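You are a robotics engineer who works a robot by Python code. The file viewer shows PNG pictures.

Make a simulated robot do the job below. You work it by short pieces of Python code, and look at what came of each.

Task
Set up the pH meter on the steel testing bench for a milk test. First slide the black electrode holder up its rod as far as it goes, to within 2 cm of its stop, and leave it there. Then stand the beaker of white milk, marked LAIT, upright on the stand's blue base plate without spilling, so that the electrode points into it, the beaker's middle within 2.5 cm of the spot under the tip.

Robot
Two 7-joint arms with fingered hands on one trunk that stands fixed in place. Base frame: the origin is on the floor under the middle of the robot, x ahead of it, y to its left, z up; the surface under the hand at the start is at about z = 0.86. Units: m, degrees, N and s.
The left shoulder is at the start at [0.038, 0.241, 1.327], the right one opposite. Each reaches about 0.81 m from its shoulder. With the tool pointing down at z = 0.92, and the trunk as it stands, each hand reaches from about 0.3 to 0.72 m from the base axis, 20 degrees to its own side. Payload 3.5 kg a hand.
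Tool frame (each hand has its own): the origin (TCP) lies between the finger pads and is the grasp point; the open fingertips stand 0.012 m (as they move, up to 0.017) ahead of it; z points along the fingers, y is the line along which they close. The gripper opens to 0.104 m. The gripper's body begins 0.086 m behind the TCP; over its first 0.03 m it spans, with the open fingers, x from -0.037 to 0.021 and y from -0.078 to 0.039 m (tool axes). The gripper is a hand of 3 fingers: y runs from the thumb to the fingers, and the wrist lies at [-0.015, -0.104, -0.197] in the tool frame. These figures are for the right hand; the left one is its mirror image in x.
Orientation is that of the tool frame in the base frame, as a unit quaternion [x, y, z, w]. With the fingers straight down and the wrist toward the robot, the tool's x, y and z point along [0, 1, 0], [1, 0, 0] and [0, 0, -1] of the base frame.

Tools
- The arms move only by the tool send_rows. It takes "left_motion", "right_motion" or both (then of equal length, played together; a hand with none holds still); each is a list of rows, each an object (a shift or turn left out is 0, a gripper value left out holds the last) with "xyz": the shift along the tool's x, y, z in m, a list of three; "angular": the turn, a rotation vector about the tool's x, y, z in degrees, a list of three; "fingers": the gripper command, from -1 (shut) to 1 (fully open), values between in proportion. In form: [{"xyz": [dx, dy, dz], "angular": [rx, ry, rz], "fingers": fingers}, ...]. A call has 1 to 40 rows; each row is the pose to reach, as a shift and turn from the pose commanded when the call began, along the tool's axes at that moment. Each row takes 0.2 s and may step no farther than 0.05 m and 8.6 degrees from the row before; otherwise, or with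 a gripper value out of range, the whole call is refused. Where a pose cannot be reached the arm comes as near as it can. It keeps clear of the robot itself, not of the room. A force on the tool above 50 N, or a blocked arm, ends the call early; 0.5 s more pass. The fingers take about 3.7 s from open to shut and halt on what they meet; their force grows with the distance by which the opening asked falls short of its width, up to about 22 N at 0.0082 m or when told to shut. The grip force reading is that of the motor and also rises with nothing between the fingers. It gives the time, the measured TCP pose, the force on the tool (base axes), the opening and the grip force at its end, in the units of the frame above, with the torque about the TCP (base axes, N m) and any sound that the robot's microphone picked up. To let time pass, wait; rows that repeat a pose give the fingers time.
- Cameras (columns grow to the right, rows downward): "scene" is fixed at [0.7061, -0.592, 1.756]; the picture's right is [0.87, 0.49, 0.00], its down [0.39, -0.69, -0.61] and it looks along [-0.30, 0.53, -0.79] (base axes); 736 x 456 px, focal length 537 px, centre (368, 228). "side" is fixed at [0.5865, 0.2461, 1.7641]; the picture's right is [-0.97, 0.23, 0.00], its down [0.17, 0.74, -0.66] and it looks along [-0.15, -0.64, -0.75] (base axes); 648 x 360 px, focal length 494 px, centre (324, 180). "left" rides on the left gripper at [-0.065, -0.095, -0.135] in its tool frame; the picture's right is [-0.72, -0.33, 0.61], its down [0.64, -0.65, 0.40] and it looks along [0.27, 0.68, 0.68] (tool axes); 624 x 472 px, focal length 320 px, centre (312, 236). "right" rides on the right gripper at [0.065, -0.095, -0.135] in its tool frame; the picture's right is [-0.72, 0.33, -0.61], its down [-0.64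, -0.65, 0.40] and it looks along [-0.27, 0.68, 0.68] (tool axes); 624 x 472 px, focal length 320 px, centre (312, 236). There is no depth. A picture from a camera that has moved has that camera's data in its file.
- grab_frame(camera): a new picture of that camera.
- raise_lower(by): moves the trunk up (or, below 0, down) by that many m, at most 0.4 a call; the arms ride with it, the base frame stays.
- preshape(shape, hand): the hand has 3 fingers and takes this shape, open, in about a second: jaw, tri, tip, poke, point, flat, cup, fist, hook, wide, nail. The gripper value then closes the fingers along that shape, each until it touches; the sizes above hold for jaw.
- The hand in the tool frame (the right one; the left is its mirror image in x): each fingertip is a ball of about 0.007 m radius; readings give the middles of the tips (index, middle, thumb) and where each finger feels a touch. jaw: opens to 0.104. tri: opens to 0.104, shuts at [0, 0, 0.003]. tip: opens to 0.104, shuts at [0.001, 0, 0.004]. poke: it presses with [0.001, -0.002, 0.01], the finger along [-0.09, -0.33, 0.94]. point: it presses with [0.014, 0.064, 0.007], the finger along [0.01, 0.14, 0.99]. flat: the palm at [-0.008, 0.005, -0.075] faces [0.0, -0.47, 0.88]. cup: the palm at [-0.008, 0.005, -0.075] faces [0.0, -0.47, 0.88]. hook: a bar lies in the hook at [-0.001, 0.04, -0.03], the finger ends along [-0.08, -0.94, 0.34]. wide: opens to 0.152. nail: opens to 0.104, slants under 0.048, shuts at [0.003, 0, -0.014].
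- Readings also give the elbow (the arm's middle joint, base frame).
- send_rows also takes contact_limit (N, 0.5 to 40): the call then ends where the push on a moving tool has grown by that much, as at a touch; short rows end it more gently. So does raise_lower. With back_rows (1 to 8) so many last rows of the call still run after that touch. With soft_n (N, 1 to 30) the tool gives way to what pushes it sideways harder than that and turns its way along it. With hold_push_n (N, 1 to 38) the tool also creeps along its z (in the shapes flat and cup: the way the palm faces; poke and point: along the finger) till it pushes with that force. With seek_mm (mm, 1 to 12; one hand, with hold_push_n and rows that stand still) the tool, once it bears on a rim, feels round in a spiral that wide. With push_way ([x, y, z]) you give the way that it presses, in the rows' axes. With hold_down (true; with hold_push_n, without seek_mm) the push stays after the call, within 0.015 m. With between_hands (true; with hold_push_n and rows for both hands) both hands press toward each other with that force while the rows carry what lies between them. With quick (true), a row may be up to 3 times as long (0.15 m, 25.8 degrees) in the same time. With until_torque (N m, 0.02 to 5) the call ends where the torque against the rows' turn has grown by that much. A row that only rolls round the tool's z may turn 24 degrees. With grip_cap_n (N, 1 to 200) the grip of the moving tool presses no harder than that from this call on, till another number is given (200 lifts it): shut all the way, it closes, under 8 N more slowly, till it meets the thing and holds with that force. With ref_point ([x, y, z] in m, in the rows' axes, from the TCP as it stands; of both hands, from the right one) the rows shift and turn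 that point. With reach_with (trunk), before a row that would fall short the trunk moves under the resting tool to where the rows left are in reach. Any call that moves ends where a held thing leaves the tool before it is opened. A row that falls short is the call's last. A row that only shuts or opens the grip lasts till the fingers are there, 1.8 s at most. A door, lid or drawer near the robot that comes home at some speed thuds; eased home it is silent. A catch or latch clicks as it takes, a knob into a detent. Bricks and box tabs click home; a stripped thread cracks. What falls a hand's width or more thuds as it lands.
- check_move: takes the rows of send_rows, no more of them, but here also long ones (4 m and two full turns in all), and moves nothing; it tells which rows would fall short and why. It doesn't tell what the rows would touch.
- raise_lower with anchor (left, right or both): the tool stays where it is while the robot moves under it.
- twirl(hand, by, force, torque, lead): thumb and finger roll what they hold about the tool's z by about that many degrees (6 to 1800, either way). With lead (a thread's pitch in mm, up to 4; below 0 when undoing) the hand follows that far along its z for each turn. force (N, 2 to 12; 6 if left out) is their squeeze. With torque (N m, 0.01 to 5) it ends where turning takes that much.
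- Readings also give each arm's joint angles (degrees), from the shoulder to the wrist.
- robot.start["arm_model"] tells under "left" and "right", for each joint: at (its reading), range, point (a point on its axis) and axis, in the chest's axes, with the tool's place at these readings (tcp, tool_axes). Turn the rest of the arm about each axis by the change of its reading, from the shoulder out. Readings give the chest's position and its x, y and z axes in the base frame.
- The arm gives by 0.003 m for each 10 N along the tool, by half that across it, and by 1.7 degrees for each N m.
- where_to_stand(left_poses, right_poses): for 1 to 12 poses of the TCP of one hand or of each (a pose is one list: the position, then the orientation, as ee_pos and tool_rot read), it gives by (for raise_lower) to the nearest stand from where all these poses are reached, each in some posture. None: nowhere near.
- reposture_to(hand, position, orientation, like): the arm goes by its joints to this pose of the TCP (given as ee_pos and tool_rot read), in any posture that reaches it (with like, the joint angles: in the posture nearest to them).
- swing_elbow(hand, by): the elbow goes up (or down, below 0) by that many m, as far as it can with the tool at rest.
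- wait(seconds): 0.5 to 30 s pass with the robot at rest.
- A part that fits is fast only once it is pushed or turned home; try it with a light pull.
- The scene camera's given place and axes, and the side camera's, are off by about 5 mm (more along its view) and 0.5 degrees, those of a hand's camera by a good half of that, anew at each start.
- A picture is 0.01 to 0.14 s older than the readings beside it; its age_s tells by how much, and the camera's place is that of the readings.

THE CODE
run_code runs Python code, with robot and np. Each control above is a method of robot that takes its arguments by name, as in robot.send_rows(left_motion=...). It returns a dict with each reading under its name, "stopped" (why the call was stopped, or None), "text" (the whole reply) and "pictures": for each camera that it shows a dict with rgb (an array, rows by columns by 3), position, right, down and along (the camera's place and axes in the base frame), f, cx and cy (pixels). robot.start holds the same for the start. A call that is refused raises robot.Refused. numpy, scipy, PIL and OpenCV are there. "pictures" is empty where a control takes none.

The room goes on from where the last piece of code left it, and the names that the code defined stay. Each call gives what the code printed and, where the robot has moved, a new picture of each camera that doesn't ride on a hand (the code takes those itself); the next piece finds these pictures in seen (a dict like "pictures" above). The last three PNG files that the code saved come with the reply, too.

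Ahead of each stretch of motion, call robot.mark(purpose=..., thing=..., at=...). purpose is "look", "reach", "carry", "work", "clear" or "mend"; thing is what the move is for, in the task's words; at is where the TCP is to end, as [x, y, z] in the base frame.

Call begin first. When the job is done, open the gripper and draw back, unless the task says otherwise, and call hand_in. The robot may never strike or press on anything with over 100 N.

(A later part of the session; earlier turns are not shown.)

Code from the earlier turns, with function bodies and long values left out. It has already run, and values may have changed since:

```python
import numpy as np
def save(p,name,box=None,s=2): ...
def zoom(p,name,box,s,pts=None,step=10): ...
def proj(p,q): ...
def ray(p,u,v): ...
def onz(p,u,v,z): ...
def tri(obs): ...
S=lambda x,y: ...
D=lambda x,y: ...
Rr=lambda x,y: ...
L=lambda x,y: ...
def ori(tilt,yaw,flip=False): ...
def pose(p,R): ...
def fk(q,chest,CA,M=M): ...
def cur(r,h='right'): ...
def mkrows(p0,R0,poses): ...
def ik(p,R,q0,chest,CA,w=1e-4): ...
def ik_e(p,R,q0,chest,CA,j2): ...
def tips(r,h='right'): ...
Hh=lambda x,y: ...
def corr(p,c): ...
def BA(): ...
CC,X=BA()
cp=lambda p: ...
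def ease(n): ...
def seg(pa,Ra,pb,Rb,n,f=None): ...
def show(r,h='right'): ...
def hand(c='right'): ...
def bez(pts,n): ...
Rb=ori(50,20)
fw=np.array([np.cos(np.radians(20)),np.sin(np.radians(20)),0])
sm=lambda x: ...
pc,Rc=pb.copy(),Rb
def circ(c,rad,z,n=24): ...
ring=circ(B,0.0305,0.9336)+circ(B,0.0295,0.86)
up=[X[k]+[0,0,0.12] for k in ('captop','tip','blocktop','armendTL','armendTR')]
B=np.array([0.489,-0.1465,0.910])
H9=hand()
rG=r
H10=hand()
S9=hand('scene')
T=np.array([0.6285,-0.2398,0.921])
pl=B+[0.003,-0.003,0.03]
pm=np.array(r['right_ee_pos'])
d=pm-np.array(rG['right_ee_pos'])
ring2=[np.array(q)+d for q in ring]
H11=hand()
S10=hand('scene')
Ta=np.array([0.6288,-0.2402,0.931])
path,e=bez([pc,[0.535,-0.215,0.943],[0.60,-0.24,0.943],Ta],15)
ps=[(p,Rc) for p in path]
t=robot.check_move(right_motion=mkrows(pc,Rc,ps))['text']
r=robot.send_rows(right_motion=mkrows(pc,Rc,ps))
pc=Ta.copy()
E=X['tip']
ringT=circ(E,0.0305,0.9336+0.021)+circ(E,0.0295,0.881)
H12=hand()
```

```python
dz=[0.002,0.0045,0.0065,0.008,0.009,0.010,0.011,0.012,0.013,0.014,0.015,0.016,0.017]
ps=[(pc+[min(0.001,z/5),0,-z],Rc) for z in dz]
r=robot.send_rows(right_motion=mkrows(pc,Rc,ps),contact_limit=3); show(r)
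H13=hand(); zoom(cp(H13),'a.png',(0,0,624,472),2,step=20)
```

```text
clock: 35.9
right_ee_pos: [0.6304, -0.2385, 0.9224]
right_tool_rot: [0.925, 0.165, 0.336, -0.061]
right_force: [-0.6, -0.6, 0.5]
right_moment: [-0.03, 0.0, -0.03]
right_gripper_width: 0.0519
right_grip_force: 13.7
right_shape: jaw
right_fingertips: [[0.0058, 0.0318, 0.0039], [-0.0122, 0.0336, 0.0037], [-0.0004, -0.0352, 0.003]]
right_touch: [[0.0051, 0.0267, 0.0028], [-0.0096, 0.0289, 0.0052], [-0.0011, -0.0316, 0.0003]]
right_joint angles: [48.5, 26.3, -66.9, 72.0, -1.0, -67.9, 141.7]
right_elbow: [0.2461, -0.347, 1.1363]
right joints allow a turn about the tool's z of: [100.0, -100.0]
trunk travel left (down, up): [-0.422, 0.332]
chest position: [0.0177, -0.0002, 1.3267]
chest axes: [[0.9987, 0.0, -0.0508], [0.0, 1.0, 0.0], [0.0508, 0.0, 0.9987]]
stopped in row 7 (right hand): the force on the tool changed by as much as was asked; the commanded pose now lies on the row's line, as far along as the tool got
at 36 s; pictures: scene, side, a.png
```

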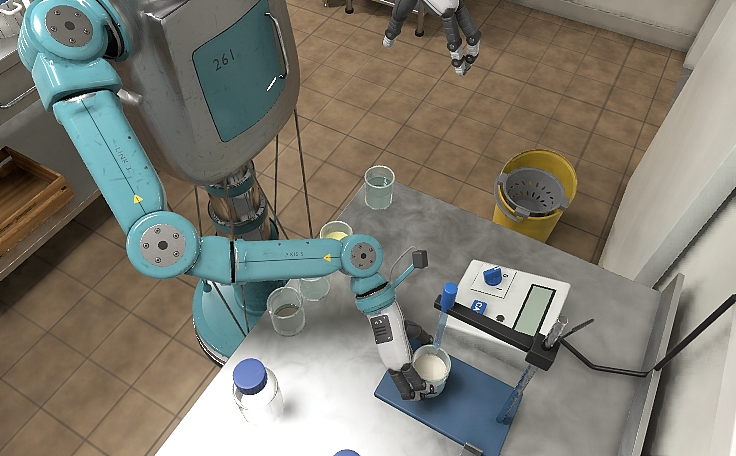

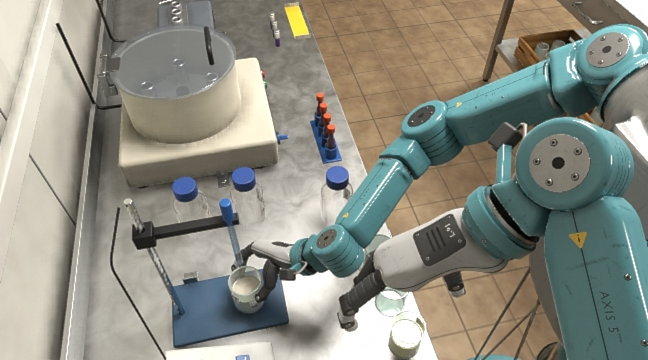

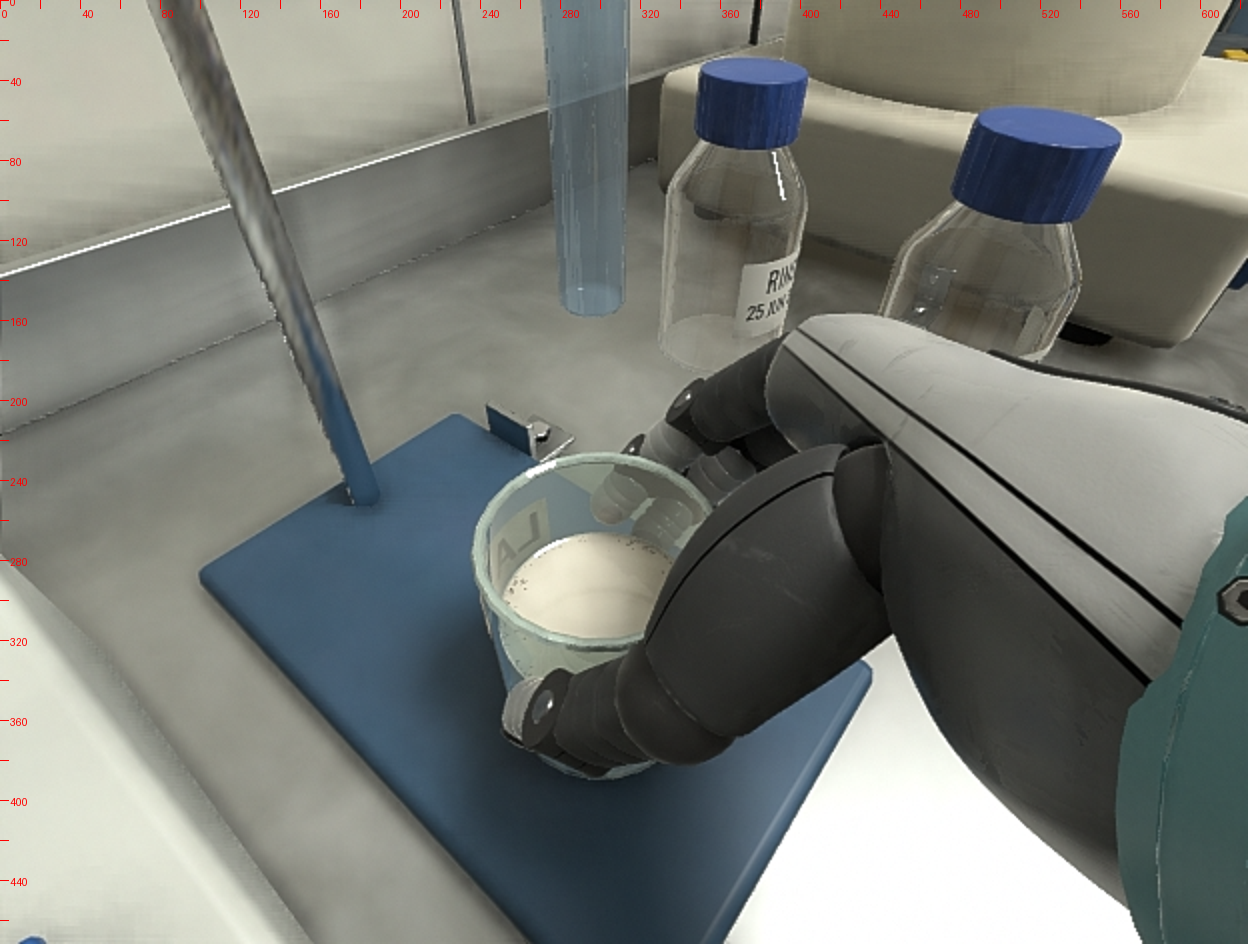

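```python
pc=np.array([0.6298,-0.2402,0.9224])
pe=pc-0.12*fw+[0,0,0.11]
path,e=bez([pc,pc-0.06*fw+[0,0,0.035],pe],10)
ps=[(p,Rc,1) for p in path]
t=robot.check_move(right_motion=mkrows(pc,Rc,ps))['text']; print(t)
assert 'fall short' not in t
robot.mark(purpose='clear',thing='beaker of white milk marked LAIT',at=pe.tolist())
r=robot.send_rows(right_motion=[{'fingers':0.7}]); show(r)
assert r['right_gripper_width']>0.074 and not r.get('right_touch')
r=robot.send_rows(right_motion=mkrows(pc,Rc,ps)); show(r); pc=pe
ringT=circ(E,0.0305,0.9336+0.012)+circ(E,0.0295,0.872)
zoom(cp(hand()),'a.png',(0,0,624,472),2,pts=ringT+up,step=20)
LF=hand('left'); zoom(cp(LF),'b.png',(374,0,624,300),4,pts=ringT+up,step=20)
SF=hand('scene'); zoom(cp(SF),'c.png',(350,256,600,456),5,pts=ringT+up)
```

```text
every row is in reach
right fingertips at the last pose, as now bent (base frame): [[0.535, -0.309, 1.034], [0.522, -0.314, 1.023], [0.507, -0.247, 1.031]]
clock: 37.2
right_ee_pos: [0.6305, -0.2384, 0.9223]
right_tool_rot: [0.926, 0.164, 0.335, -0.062]
right_force: [0.4, -0.8, 0.6]
right_mean force: [-0.23, 0.13, 0.28]
right_moment: [-0.01, -0.03, 0.03]
right_gripper_width: 0.0895
right_grip_force: 0.0
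right_shape: jaw
right_fingertips: [[0.0064, 0.051, 0.0039], [-0.011, 0.0518, 0.0036], [-0.0001, -0.053, 0.0034]]
right_joint angles: [48.5, 26.2, -66.9, 72.0, -0.9, -67.8, 141.8]
right_elbow: [0.2461, -0.347, 1.1363]
right joints allow a turn about the tool's z of: [100.0, -100.0]
trunk travel left (down, up): [-0.422, 0.332]
chest position: [0.0178, -0.0003, 1.3267]
chest axes: [[0.9987, 0.0, -0.0509], [0.0, 1.0, 0.0], [0.0509, 0.0, 0.9987]]
clock: 39.6
right_ee_pos: [0.5184, -0.2813, 1.0327]
right_tool_rot: [0.926, 0.164, 0.335, -0.061]
right_force: [-1.0, 0.3, -0.1]
right_moment: [0.01, 0.0, 0.0]
right_gripper_width: 0.0963
right_grip_force: 0.1
right_shape: jaw
right_fingertips: [[0.0057, 0.0594, 0.0032], [-0.0112, 0.0596, 0.0043], [-0.0002, -0.0586, 0.0018]]
right_joint angles: [43.2, 50.2, -60.6, 117.9, 6.3, -90.5, 140.6]
right_elbow: [0.1857, -0.4567, 1.1754]
right joints allow a turn about the tool's z of: [70.0, -100.0]
trunk travel left (down, up): [-0.422, 0.332]
chest position: [0.0177, -0.0003, 1.3271]
chest axes: [[0.9987, 0.0, -0.0507], [0.0, 1.0, 0.0], [0.0507, 0.0, 0.9987]]
at 41 s; pictures: scene, side, a.png, b.png, c.png
```

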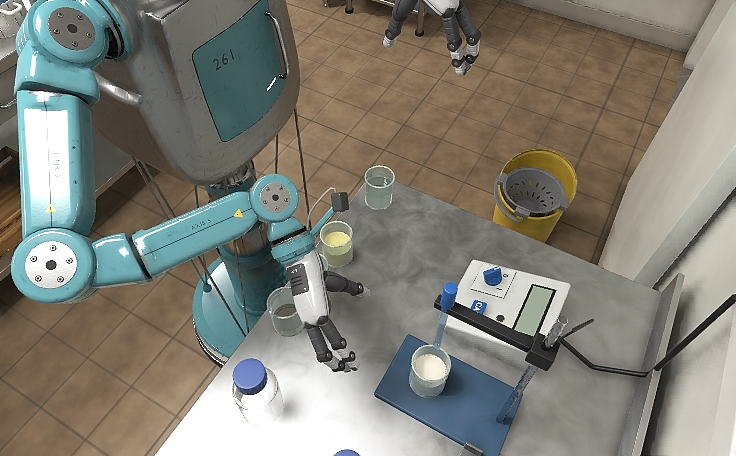

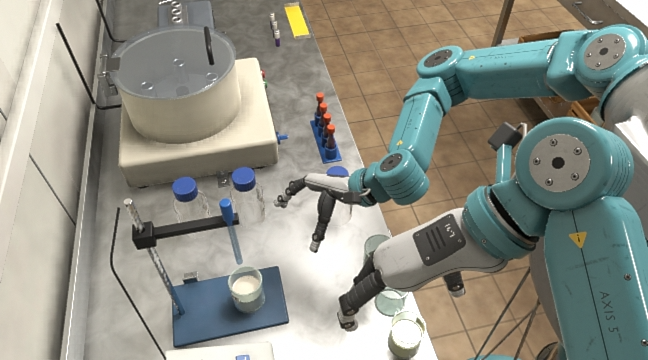

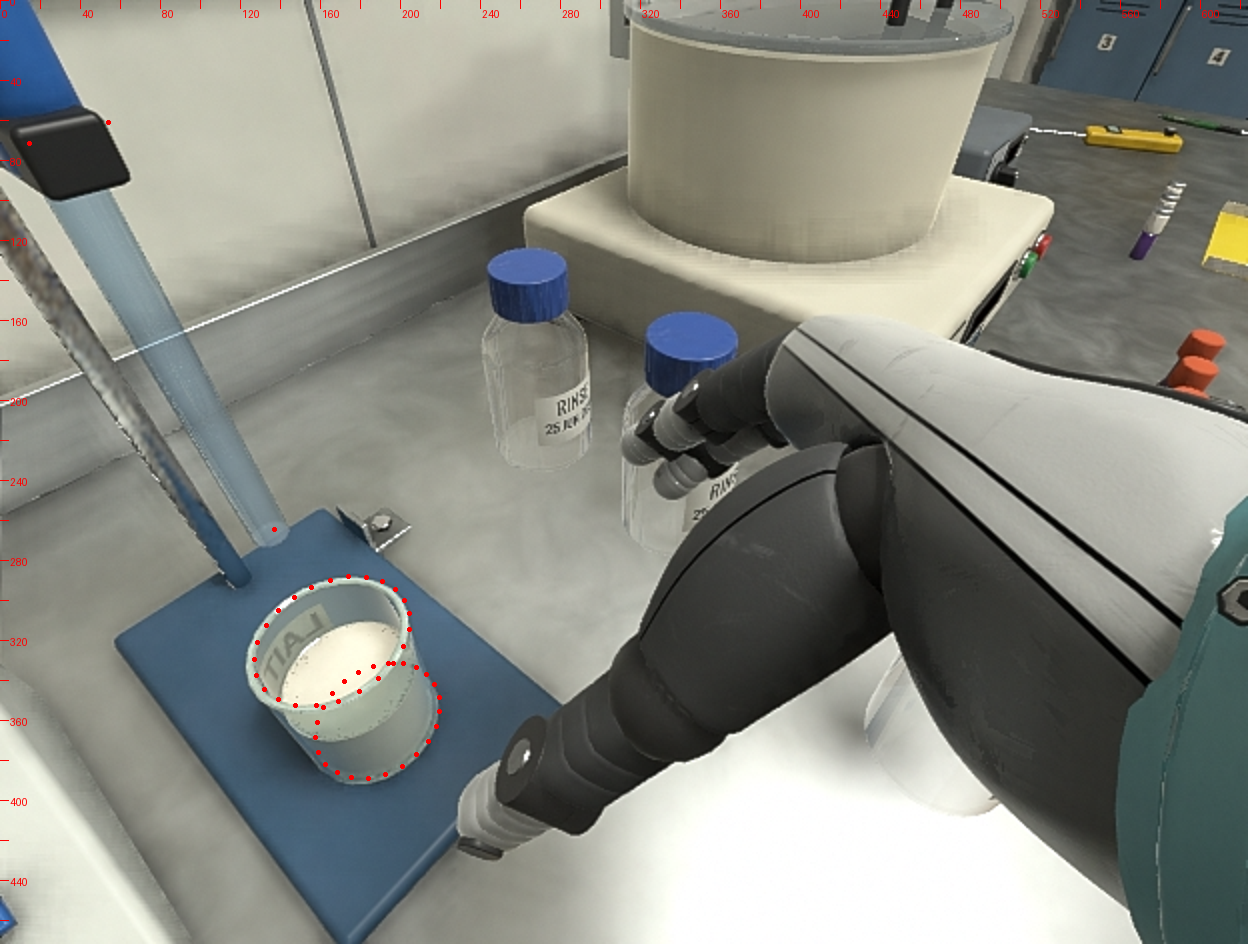

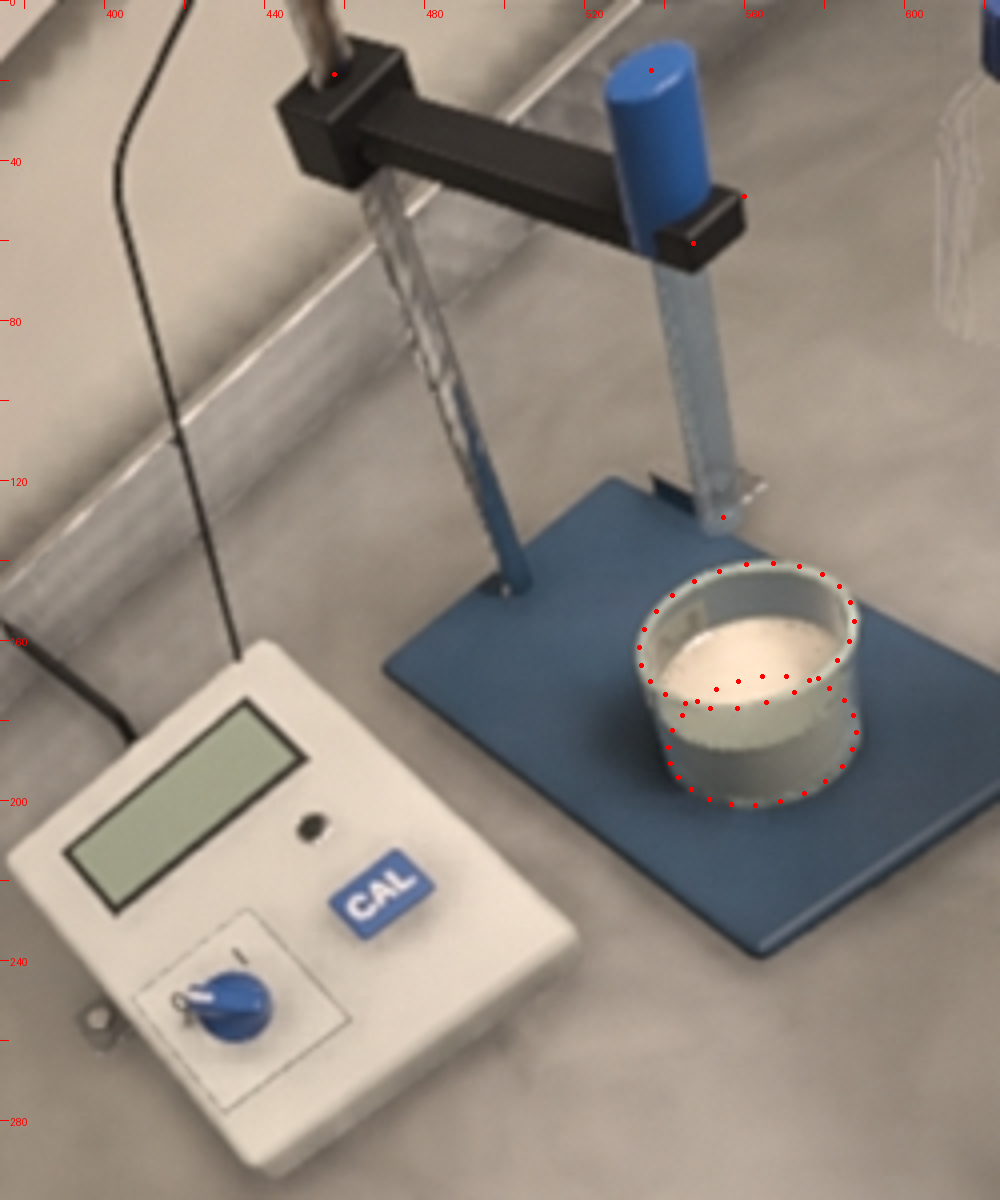

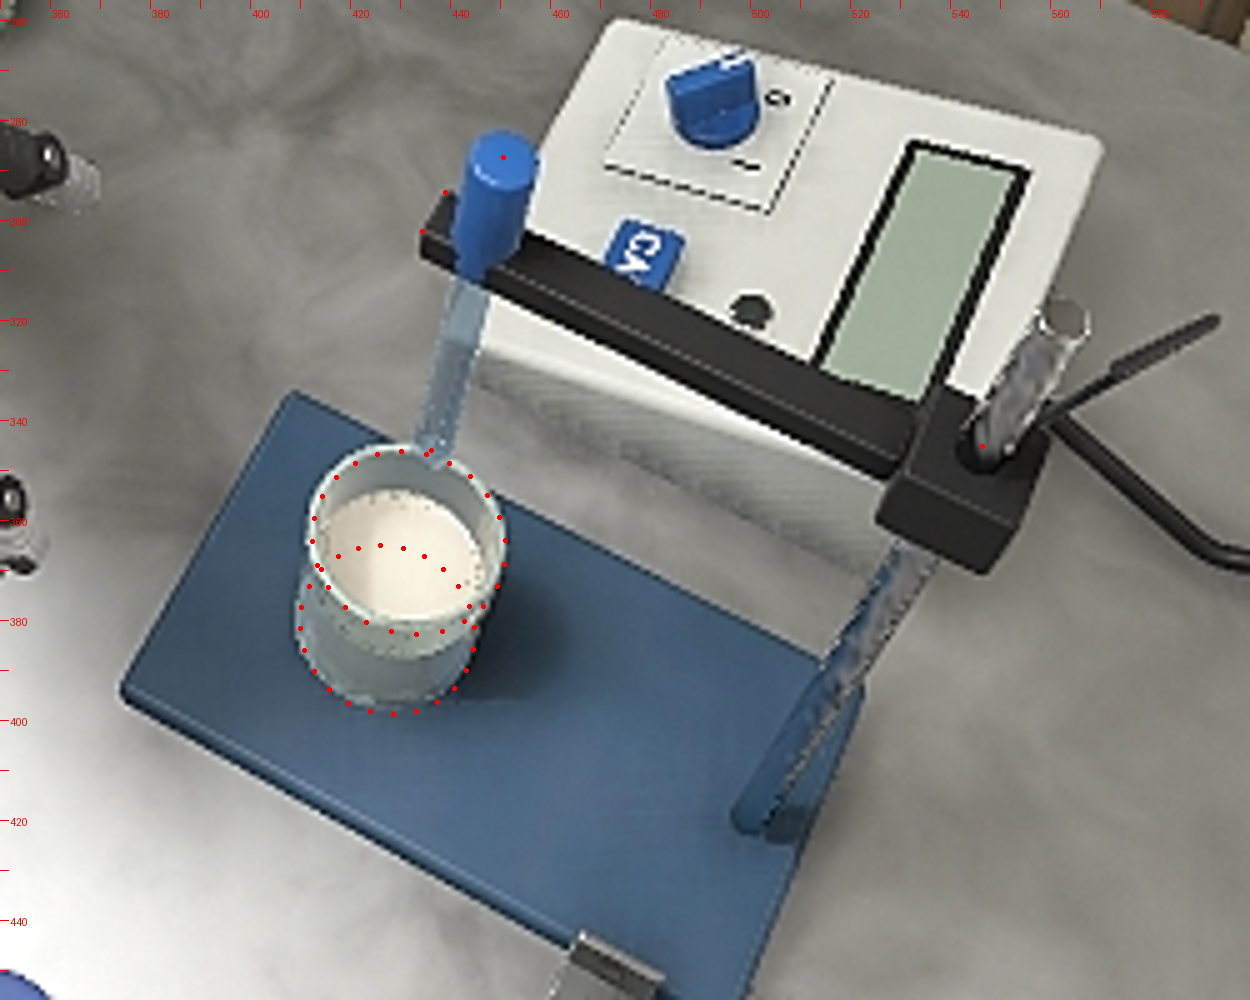

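Request:
hand_in()

```text
Handed in.
```

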